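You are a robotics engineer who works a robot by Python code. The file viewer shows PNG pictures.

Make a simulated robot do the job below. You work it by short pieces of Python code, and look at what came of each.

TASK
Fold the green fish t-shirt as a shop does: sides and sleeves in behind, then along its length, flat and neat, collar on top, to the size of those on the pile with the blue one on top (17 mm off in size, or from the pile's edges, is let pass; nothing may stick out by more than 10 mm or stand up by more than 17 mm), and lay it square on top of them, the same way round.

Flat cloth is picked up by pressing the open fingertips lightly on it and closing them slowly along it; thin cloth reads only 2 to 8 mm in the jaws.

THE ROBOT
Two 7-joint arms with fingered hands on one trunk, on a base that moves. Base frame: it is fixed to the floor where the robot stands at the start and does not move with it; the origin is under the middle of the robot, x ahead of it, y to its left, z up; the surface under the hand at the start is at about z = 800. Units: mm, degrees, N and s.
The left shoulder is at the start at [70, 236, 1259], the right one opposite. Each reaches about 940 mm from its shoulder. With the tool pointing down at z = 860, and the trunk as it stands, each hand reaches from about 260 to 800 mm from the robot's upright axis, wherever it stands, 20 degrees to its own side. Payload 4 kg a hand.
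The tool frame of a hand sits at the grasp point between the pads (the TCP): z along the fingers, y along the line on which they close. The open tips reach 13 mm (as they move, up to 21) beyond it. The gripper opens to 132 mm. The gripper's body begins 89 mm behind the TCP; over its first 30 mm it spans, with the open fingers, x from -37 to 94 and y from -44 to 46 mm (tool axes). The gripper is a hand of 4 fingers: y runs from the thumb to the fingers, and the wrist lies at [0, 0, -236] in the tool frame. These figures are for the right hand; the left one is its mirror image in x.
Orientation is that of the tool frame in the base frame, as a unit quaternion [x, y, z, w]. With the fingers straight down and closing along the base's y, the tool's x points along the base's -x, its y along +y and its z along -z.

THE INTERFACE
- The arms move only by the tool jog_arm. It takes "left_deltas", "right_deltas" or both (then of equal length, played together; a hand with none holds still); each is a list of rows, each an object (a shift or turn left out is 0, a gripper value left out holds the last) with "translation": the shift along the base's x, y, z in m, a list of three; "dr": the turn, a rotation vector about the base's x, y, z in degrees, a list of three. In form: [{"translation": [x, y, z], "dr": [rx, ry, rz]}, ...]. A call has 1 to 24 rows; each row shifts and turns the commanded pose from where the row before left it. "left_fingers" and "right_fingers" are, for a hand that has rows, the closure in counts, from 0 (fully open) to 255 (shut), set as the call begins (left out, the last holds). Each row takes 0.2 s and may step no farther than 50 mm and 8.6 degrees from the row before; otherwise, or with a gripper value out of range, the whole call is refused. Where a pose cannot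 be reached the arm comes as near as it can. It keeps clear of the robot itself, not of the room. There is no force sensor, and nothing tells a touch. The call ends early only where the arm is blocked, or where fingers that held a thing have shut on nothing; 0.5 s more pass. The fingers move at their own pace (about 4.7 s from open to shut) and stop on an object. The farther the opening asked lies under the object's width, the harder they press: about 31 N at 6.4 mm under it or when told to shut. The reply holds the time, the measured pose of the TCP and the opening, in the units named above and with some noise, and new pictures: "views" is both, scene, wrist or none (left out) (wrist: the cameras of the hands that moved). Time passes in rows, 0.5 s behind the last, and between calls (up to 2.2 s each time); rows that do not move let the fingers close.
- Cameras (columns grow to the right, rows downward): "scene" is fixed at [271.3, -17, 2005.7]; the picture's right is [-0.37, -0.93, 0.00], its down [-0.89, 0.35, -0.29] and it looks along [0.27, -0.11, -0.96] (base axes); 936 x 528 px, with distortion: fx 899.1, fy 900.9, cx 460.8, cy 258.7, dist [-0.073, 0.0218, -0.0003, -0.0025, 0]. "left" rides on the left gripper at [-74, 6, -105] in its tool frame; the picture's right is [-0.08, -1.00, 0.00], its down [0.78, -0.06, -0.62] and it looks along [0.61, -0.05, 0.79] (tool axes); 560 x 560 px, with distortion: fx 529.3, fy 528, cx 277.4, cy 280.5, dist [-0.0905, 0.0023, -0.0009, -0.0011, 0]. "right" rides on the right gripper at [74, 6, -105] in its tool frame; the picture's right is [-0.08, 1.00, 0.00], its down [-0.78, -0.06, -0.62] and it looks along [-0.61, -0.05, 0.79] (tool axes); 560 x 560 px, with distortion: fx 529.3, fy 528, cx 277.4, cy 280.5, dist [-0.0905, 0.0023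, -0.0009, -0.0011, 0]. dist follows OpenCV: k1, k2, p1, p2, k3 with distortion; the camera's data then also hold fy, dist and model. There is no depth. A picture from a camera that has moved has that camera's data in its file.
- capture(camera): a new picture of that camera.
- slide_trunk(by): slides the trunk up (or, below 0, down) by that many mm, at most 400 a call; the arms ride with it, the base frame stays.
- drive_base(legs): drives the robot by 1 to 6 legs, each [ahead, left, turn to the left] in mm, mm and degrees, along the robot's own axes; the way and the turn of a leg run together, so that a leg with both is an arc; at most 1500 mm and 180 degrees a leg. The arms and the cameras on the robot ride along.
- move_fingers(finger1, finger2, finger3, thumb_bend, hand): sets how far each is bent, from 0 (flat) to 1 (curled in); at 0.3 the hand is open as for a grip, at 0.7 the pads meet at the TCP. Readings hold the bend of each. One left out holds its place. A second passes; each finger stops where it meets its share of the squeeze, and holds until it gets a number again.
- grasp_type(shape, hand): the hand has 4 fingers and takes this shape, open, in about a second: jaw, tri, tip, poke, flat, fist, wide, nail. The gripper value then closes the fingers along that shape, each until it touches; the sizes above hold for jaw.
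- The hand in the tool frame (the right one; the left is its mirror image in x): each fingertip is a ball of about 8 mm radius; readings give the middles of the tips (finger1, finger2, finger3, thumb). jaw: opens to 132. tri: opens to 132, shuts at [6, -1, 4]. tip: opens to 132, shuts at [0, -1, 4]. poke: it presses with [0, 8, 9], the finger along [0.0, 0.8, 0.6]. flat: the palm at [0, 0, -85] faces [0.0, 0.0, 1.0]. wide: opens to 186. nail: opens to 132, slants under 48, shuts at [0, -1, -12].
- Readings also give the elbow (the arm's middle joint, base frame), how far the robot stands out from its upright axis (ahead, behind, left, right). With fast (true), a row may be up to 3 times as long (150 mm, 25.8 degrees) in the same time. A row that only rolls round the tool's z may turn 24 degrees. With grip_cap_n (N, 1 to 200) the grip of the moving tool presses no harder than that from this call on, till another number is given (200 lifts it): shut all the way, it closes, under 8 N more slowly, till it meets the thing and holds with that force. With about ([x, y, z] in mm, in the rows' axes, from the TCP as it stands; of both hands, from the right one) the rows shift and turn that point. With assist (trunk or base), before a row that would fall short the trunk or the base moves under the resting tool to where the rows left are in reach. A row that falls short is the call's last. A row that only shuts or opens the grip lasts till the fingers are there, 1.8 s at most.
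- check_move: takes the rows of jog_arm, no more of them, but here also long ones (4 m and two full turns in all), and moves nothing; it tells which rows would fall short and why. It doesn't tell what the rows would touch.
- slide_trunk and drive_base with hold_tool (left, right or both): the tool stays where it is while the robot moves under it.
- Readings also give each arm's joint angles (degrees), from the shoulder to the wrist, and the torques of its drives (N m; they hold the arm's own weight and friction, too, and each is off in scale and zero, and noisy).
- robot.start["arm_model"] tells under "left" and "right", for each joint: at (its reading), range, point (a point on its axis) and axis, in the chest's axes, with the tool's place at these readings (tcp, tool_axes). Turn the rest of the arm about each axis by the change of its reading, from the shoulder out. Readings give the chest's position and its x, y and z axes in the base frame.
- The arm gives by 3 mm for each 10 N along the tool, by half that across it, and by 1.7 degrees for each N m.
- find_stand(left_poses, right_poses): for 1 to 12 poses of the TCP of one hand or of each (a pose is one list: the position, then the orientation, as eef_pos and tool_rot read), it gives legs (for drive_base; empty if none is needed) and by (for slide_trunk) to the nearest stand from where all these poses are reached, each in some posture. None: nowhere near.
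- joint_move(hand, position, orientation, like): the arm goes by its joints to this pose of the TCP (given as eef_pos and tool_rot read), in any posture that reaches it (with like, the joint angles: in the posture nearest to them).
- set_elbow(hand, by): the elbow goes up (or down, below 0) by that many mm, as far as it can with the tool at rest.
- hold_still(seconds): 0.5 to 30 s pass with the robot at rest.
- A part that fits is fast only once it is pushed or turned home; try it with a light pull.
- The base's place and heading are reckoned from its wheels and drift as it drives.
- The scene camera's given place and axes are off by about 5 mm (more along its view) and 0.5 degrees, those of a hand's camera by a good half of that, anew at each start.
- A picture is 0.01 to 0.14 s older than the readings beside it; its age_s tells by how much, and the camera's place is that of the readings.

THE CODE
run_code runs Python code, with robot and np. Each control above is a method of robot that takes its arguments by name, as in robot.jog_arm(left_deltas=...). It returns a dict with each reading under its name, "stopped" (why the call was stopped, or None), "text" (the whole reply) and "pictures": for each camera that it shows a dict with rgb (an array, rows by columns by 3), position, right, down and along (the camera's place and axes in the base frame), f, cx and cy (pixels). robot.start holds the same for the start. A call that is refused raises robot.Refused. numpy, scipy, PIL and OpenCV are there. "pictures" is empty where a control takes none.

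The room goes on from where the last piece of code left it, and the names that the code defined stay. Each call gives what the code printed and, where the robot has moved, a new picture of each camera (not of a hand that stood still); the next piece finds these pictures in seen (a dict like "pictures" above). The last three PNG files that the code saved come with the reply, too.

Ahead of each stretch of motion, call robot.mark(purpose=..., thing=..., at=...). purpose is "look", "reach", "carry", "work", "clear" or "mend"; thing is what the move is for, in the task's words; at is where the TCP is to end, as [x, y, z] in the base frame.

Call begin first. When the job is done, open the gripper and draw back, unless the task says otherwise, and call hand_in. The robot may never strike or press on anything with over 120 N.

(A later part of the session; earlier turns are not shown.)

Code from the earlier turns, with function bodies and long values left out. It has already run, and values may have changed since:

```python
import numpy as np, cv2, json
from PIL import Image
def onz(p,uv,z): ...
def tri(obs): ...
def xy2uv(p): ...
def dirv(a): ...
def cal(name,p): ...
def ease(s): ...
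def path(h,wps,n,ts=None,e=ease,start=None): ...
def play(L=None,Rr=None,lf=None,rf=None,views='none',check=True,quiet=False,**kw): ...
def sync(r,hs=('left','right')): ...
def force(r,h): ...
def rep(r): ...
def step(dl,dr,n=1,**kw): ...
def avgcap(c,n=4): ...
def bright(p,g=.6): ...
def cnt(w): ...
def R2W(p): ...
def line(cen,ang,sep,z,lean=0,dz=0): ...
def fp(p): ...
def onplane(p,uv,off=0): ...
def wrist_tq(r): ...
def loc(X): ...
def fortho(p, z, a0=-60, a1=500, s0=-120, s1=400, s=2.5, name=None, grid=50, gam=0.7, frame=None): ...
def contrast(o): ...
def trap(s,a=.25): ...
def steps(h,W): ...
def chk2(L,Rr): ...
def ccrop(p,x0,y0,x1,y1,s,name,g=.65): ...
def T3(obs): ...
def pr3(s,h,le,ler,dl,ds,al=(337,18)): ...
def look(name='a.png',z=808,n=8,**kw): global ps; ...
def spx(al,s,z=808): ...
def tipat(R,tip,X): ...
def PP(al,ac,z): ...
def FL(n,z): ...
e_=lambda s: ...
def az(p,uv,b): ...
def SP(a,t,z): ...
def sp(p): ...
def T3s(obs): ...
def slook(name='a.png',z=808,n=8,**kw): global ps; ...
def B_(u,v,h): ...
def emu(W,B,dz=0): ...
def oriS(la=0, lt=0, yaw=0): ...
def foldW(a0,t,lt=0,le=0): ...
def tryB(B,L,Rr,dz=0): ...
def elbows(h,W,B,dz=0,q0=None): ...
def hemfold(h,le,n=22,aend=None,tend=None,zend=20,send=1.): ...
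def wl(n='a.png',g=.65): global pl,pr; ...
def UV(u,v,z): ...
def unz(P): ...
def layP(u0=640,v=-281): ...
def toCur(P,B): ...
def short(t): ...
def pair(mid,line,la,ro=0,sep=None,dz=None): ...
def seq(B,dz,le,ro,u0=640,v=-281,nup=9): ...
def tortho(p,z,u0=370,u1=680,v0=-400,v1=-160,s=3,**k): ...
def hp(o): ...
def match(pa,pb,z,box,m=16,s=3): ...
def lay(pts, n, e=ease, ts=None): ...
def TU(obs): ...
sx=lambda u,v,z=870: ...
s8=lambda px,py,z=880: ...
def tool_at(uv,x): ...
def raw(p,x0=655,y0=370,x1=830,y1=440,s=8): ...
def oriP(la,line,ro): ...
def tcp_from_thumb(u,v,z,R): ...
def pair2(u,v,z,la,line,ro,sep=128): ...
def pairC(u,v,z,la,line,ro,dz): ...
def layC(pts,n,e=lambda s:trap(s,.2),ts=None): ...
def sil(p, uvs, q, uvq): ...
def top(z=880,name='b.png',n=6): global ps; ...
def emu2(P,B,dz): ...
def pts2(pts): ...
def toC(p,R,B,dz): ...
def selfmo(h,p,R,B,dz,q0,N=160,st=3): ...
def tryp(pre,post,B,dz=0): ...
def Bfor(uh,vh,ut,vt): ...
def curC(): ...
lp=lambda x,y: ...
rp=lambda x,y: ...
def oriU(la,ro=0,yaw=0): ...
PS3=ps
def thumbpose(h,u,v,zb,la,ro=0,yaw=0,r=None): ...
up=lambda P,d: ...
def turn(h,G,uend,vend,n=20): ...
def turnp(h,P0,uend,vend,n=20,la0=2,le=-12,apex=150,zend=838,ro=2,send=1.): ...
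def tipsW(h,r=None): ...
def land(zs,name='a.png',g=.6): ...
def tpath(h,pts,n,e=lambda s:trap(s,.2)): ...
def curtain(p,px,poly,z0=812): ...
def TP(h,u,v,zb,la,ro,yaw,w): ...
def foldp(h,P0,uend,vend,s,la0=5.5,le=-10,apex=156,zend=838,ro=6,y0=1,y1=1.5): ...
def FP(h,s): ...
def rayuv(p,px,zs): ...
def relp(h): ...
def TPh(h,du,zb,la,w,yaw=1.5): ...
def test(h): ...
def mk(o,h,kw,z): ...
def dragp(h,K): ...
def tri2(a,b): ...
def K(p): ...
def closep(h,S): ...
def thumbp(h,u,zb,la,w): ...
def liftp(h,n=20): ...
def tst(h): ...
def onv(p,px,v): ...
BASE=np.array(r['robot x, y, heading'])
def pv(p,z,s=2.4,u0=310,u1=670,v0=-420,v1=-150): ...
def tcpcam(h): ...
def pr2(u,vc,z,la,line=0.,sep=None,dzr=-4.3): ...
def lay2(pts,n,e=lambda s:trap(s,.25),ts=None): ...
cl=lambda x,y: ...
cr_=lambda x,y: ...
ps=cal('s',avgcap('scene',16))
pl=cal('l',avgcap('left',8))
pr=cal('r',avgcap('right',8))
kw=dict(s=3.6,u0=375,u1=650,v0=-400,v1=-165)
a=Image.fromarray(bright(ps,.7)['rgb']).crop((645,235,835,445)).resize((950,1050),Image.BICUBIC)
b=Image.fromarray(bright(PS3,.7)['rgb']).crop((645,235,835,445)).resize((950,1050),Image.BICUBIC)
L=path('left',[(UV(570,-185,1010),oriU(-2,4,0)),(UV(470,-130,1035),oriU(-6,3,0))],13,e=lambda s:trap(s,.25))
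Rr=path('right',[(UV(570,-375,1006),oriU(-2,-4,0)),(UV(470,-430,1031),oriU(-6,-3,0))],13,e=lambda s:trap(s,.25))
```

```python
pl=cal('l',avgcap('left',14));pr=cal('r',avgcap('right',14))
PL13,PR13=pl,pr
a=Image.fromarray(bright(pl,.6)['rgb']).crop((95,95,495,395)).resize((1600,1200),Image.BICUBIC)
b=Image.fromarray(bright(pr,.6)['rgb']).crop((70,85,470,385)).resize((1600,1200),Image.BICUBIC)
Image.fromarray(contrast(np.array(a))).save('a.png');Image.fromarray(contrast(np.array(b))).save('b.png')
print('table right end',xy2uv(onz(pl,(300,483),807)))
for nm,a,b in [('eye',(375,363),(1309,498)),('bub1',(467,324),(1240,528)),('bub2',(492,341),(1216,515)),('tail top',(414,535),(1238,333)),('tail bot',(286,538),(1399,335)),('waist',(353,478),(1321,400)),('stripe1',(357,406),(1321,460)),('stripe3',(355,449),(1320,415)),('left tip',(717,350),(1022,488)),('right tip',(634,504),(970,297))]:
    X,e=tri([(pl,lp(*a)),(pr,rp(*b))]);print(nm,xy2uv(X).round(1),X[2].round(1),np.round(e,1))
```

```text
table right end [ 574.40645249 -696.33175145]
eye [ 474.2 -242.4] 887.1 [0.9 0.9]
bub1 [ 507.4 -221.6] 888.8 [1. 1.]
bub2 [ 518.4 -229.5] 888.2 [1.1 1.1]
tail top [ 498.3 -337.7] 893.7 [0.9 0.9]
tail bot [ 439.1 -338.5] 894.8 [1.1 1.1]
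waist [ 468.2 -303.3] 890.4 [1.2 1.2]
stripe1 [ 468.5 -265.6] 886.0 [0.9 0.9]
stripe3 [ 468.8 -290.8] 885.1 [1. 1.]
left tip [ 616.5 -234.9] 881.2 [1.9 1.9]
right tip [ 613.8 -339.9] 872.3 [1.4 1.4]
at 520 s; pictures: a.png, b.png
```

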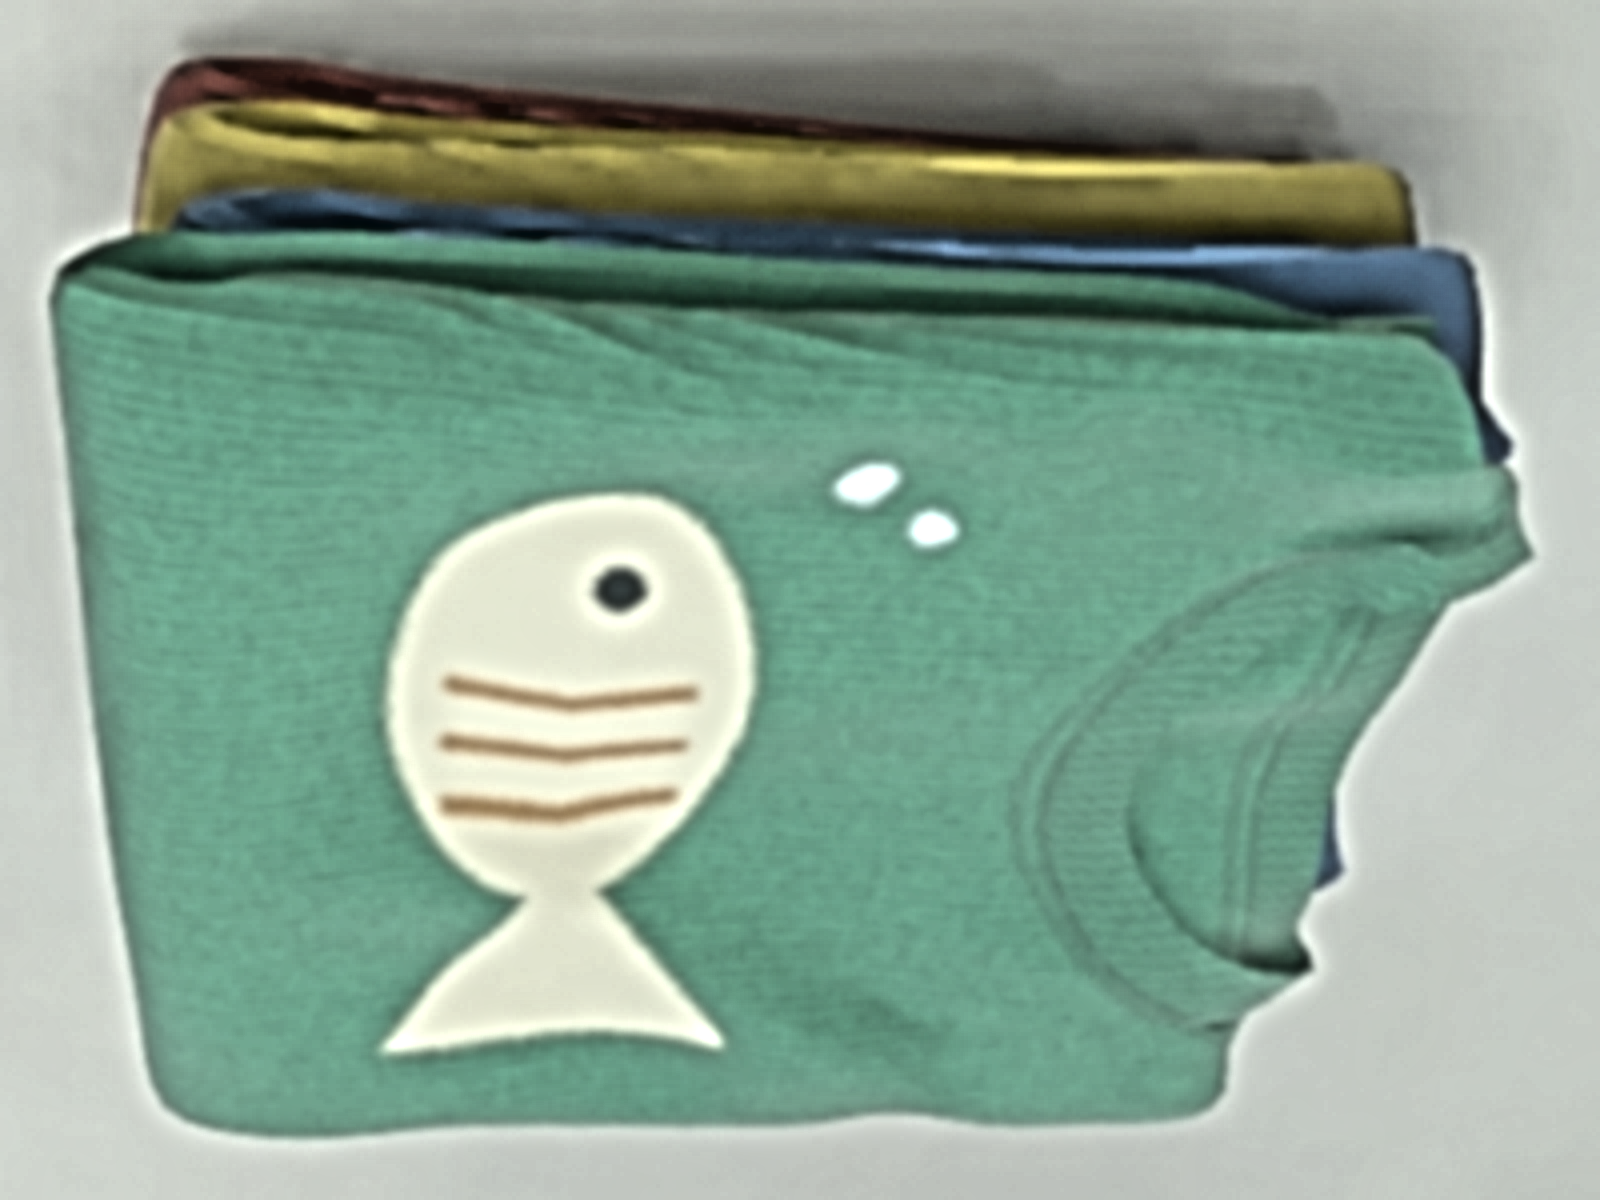

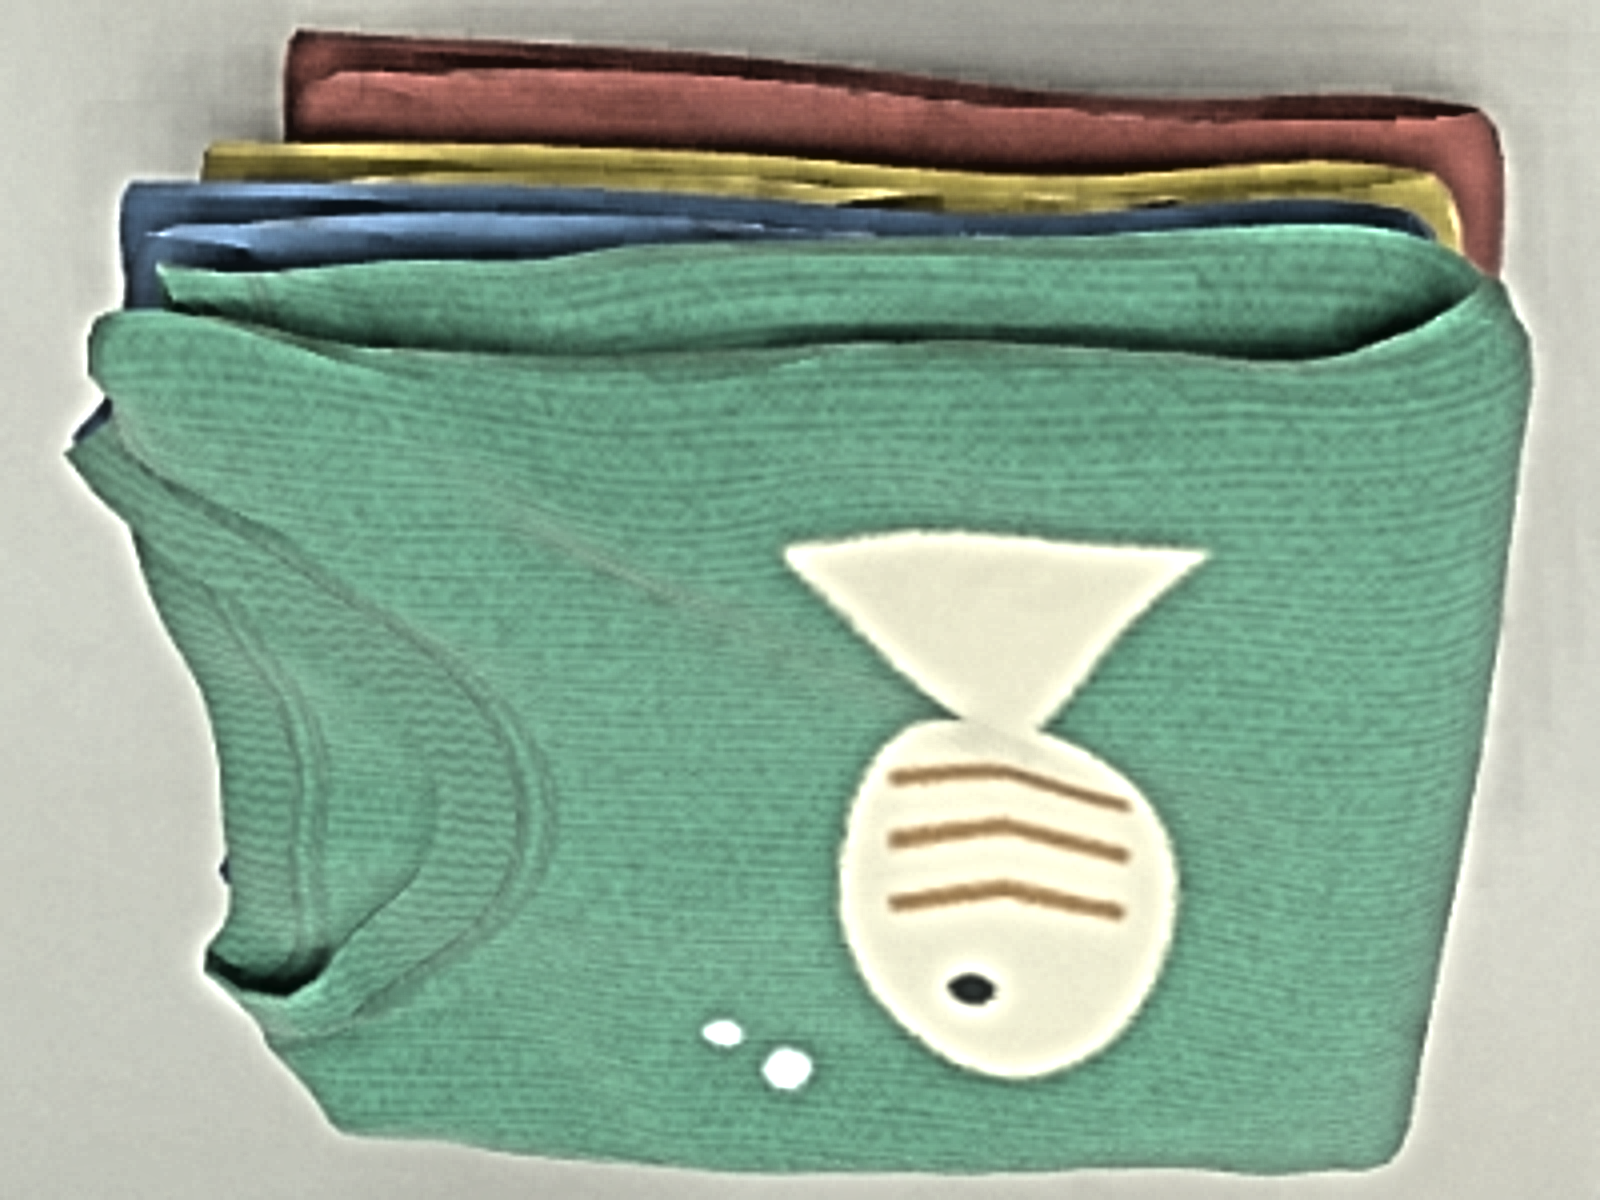

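```python
from scipy.ndimage import gaussian_filter as gf, median_filter as mf
pl=cal('l',avgcap('left',30));pr=cal('r',avgcap('right',30))
S_=2;u0_,u1_,v0_,v1_=385,630,-385,-180
def og(p,z,du=0):
    o=tortho(p,z,u0=u0_+du,u1=u1_+du,v0=v0_,v1=v1_,s=S_,grid=0).astype(np.float32)
    return o
def hp(o):
    g=np.log(o[...,1]+5);g=gf(g,1.0)-gf(g,4.5);return np.tanh(g/0.02)
zs=np.arange(868,906,.5)
best={}
for du in(-3,-2,-1,0,1,2,3):
    C=[]
    for z in zs:
        a=hp(og(pl,z));b=hp(og(pr,z,du));w=9
        C.append(gf(a*b,w)/np.sqrt(gf(a*a,w)*gf(b*b,w)+1e-9))
    C=np.array(C);best[du]=C;print(du,C.max(0)[60:420,50:360].mean().round(3))
du=max(best,key=lambda d:best[d].max(0)[60:420,50:360].mean());C=best[du]
Zm=zs[C.argmax(0)];Q=C.max(0)
img=cv2.applyColorMap(np.clip((Zm-868)/38*255,0,255).astype(np.uint8),cv2.COLORMAP_JET)[...,::-1].copy();img[Q<.35]=0
Image.fromarray(np.hstack([img,og(pr,888).astype(np.uint8)])).resize((1640,980),Image.NEAREST).save('a.png')
print('du',du)
for u in range(610,395,-15):
    print(u,' '.join(('%4.0f'%Zm[int((u1_-u)*S_),int((v1_-v)*S_)] if Q[int((u1_-u)*S_),int((v1_-v)*S_)]>.4 else '   .') for v in range(-200,-371,-10)))
```

```text
-3 0.48
-2 0.545
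-1 0.494
0 0.435
1 0.409
2 0.397
3 0.383
du -2
610  888  886  883  882  881  880  878  878  878  872  868    .  878  874  874  874  874  886
595    .    .    .    .    .    .    .    .  906  905    .    .  906  906  874    .    .  885
580    .  903    .  884    .  872  884    .  878    .    .    .  873  888  888    .    .  888
565    .    .    .    .  884  884    .    .  886  884    .    .  888  889  890  891    .  886
550    .    .    .    .    .  886  886  886  886  884  884  886  890  890  891    .    .  886
535  894    .    .  888  888  888  888  886  885  885  886  888  888    .    .    .  891  885
520    .    .  888  888  888  888  888  886  884  884  886  886    .    .    .    .  887  886
505    .    .  889  888  887  887  888  886  884  884  885    .    .  894  894    .  886  886
490    .    .    .  887  887  887  887  885  884  884  884  892  892  892  891  901  874  886
475  872  876  890  888  887  888  886  878  884  884    .  890  892  890  890  872  873  886
460    .    .  890  890  889  887  886  879  892  892  891  891  890  892  892  874  874  886
445    .  894  893  889  888  887  886  886  888  890  892    .  889  891  894  902  876  887
430    .  893  894    .    .    .    .  890  891  894  894    .    .    .    .    .    .  888
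415  890    .    .  894  894  894  894  894  894  894  894  894  894    .    .    .    .    .
400  882  882  891  887  888  880  880  880  888  884  904  898  903  900  896  888  884  883
at 520 s; pictures: a.png
```

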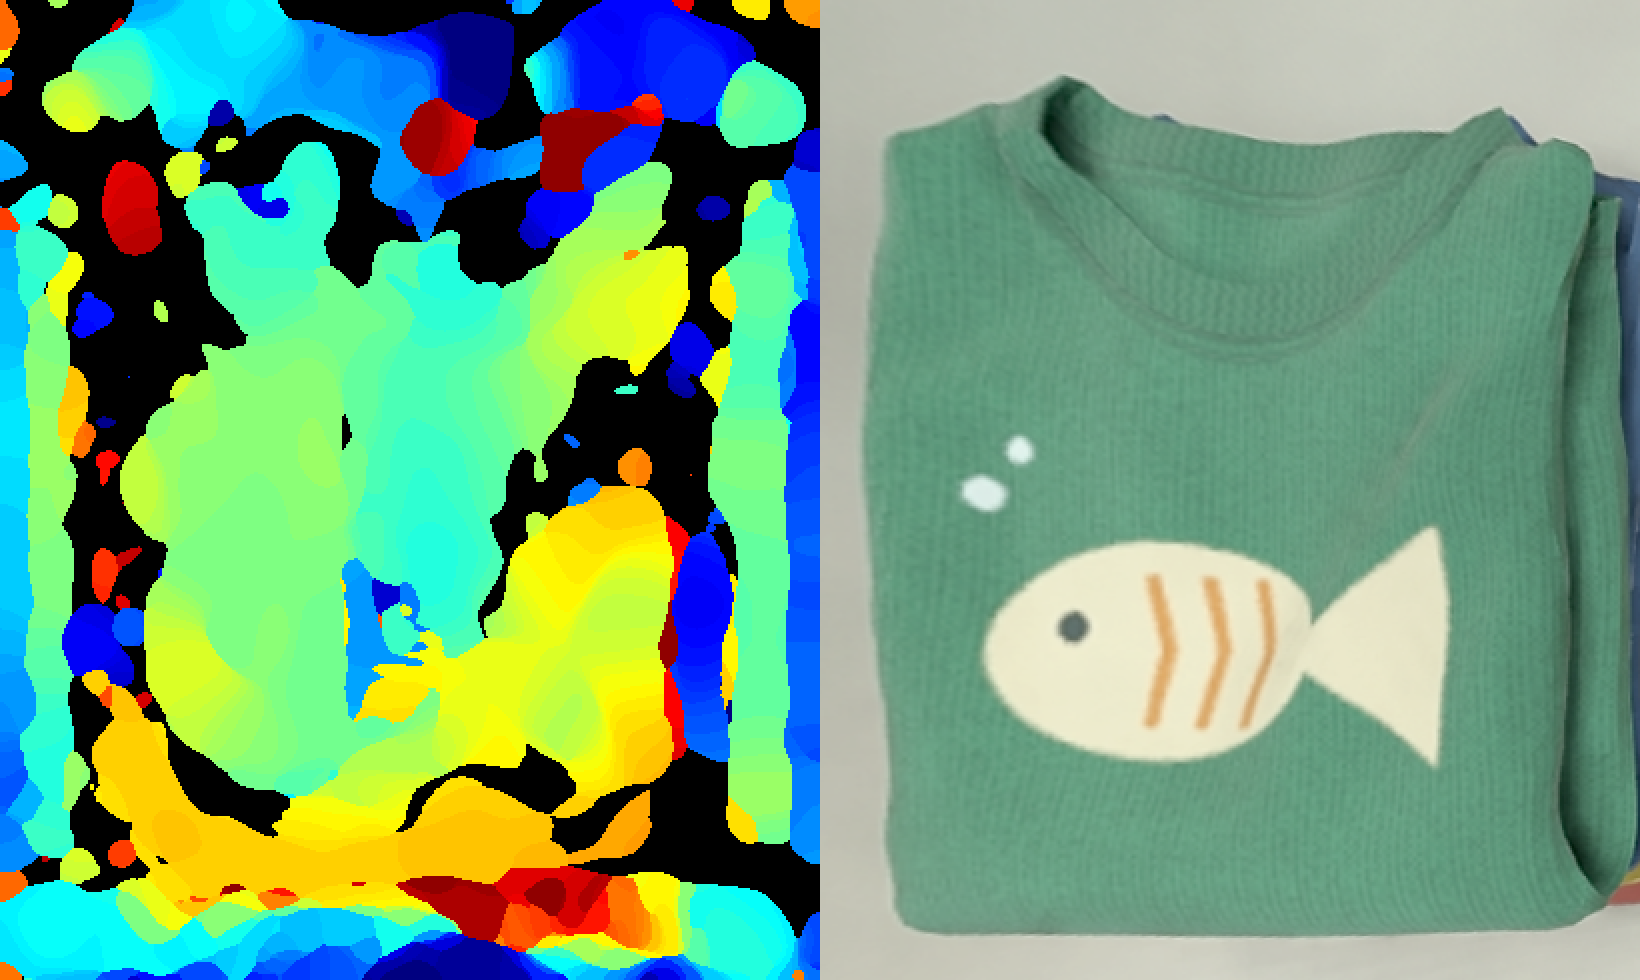

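```python
S_=2;zs=np.arange(872,903,.4)
def hp2(o):
    g=np.log(o[...,1]+5);g=gf(g,.8)-gf(g,3.5);return np.tanh(g/0.015)
A_=np.array([hp2(og(pl,z)) for z in zs]);B2=np.array([hp2(og(pr,z,-2)) for z in zs])
w=(0,4,3)
C=gf(A_*B2,w)/np.sqrt(gf(A_*A_,w)*gf(B2*B2,w)+1e-9)
cost=np.ascontiguousarray((1-C).transpose(1,2,0)).astype(np.float32)
def agg(c,P1=.12,P2=6.):
    o=c.copy()
    for i in range(1,len(c)):
        p=o[i-1];m=p.min(-1,keepdims=True)
        q=np.minimum(p,m+P2);q[:,1:]=np.minimum(q[:,1:],p[:,:-1]+P1);q[:,:-1]=np.minimum(q[:,:-1],p[:,1:]+P1)
        o[i]+=q-m
    return o
T_=agg(cost)+agg(cost[::-1])[::-1];ct=np.ascontiguousarray(cost.transpose(1,0,2));T_+=(agg(ct)+agg(ct[::-1])[::-1]).transpose(1,0,2)
Zm=mf(zs[T_.argmin(-1)],9)
img=cv2.applyColorMap(np.clip((Zm-872)/30*255,0,255).astype(np.uint8),cv2.COLORMAP_JET)[...,::-1].copy()
Image.fromarray(np.hstack([img,og(pl,890).astype(np.uint8)])).resize((1640,980),Image.NEAREST).save('a.png')
print('    ',' '.join('%4d'%v for v in range(-205,-366,-10)))
for u in list(range(600,430,-15))+[425,418,412,406]:
    print(u,' ',' '.join('%4.0f'%Zm[int((u1_-u)*S_),int((v1_-v)*S_)] for v in range(-205,-366,-10)))
sub=Zm[int((u1_-590)*S_):int((u1_-410)*S_),int((v1_+210)*S_):int((v1_+352)*S_)]
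print(np.percentile(sub,[5,25,50,75,95,99]).round(1))
Image.fromarray(np.hstack([pv(pl,872,s=3,u0=380,u1=640,v0=-300,v1=-170),pv(pl,886,s=3,u0=380,u1=640,v0=-300,v1=-170),pv(pr,868,s=3,u0=380,u1=640,v0=-400,v1=-270),pv(pr,884,s=3,u0=380,u1=640,v0=-400,v1=-270)])).save('b.png')
```

```text
-205 -215 -225 -235 -245 -255 -265 -275 -285 -295 -305 -315 -325 -335 -345 -355 -365
600    890  886  881  882  880  881  881  879  880  873  898  881  896  874  872  872  887
585    882  882  885  884  883  885  882  878  878  875  879  881  886  887  888  889  888
570    882  882  889  885  884  884  884  887  884  885  884  886  888  889  890  891  890
555    894  891  888  886  885  886  885  886  884  884  884  888  890  891  891  892  892
540    892  893  890  888  887  887  887  886  885  886  887  888  889  890  892  872  885
525    895  892  888  888  887  888  887  885  885  885  886  888  889  892  896  874  887
510    888  890  888  887  887  888  888  885  884  884  886  888  892  896  897  899  887
495    900  889  887  887  887  887  887  885  884  884  886  890  893  893  893  873  891
480    879  888  888  887  887  887  886  884  884  884  889  892  892  890  892  872  891
465    872  894  891  888  888  887  886  885  886  887  891  891  892  891  893  874  892
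450    892  894  891  889  888  887  887  886  888  891  892  890  889  893  894  876  891
435    893  894  893  892  890  890  889  890  890  893  893  892  892  894  895  891  893
425    892  894  894  893  892  892  892  892  893  894  894  894  894  895  895  881  893
418    891  893  894  894  894  894  894  894  894  894  894  894  895  895  895  880  881
412    890  892  893  894  894  894  894  894  894  894  894  894  895  895  879  880  882
406    889  891  893  895  900  901  896  894  900  902  901  901  897  897  895  882  883
[883.2 886.  888.  891.6 894.8 900.8]
at 520 s; pictures: a.png, b.png
```

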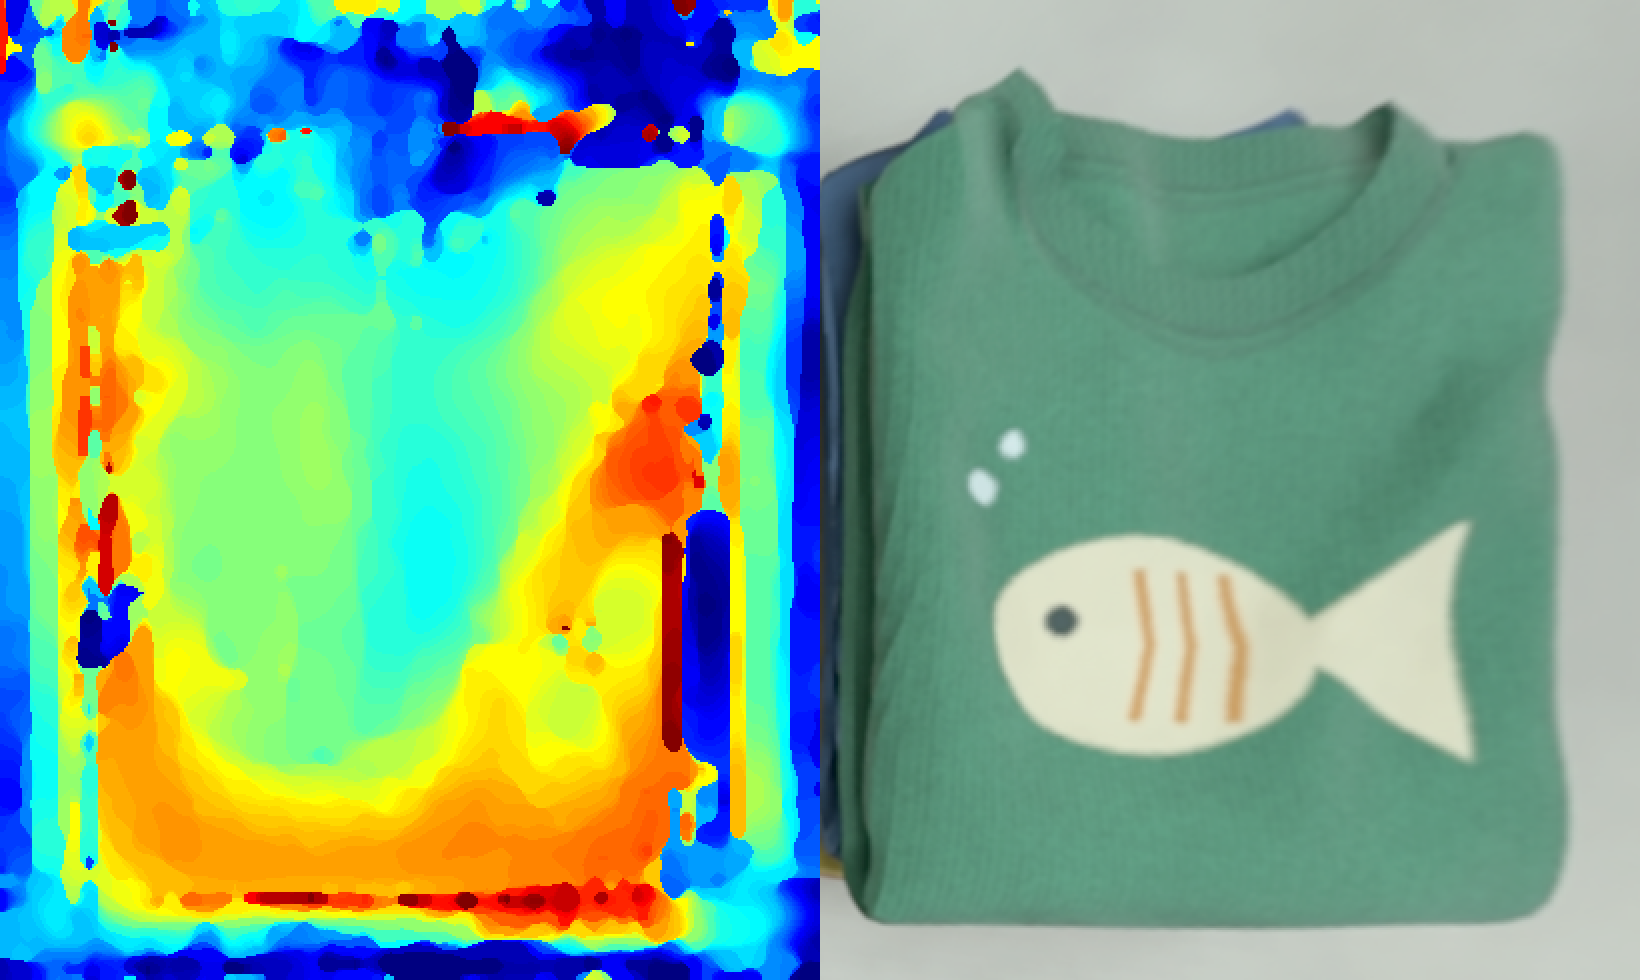

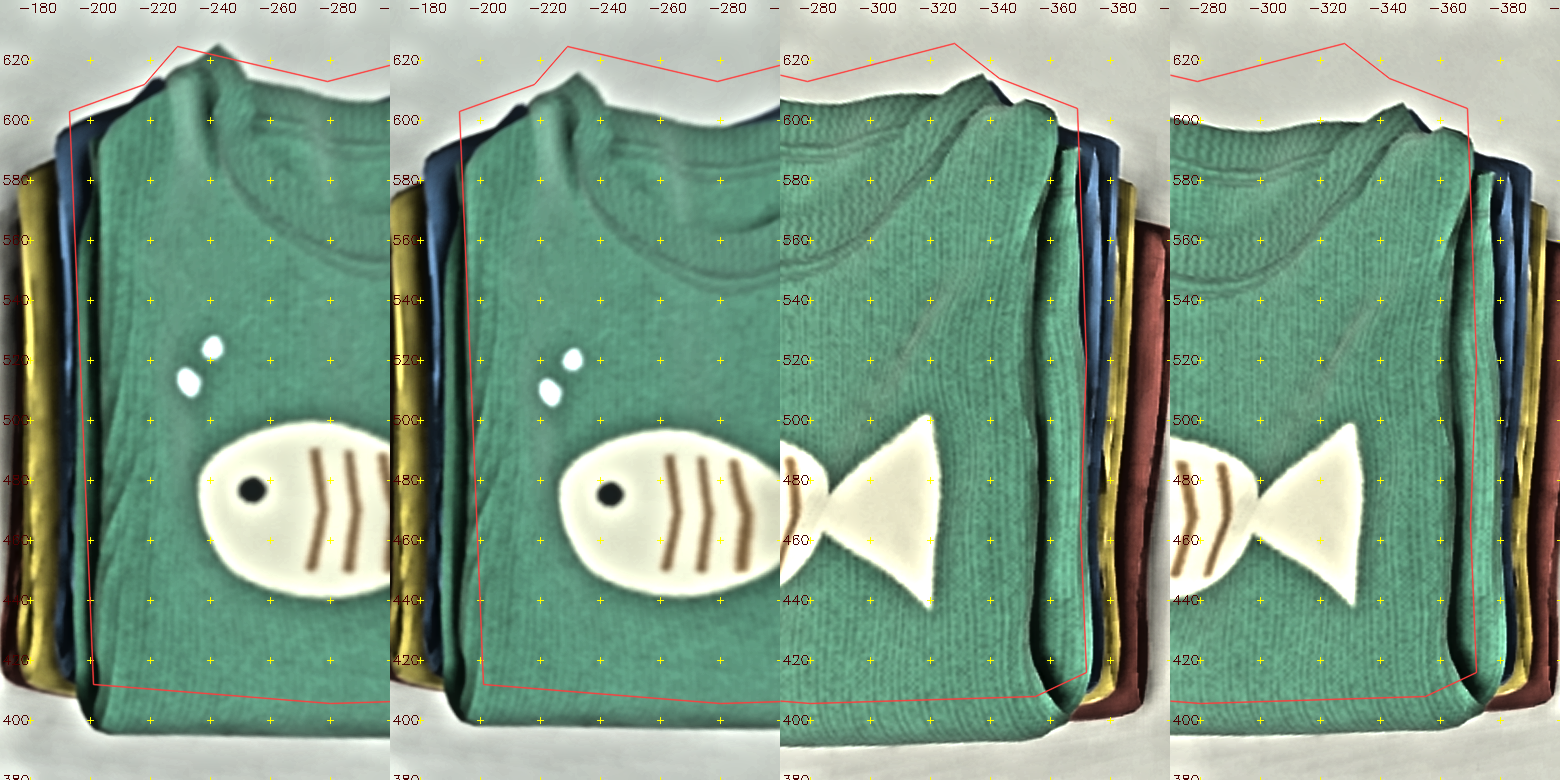

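Request:
hand_in()

```text
Handed in.
```

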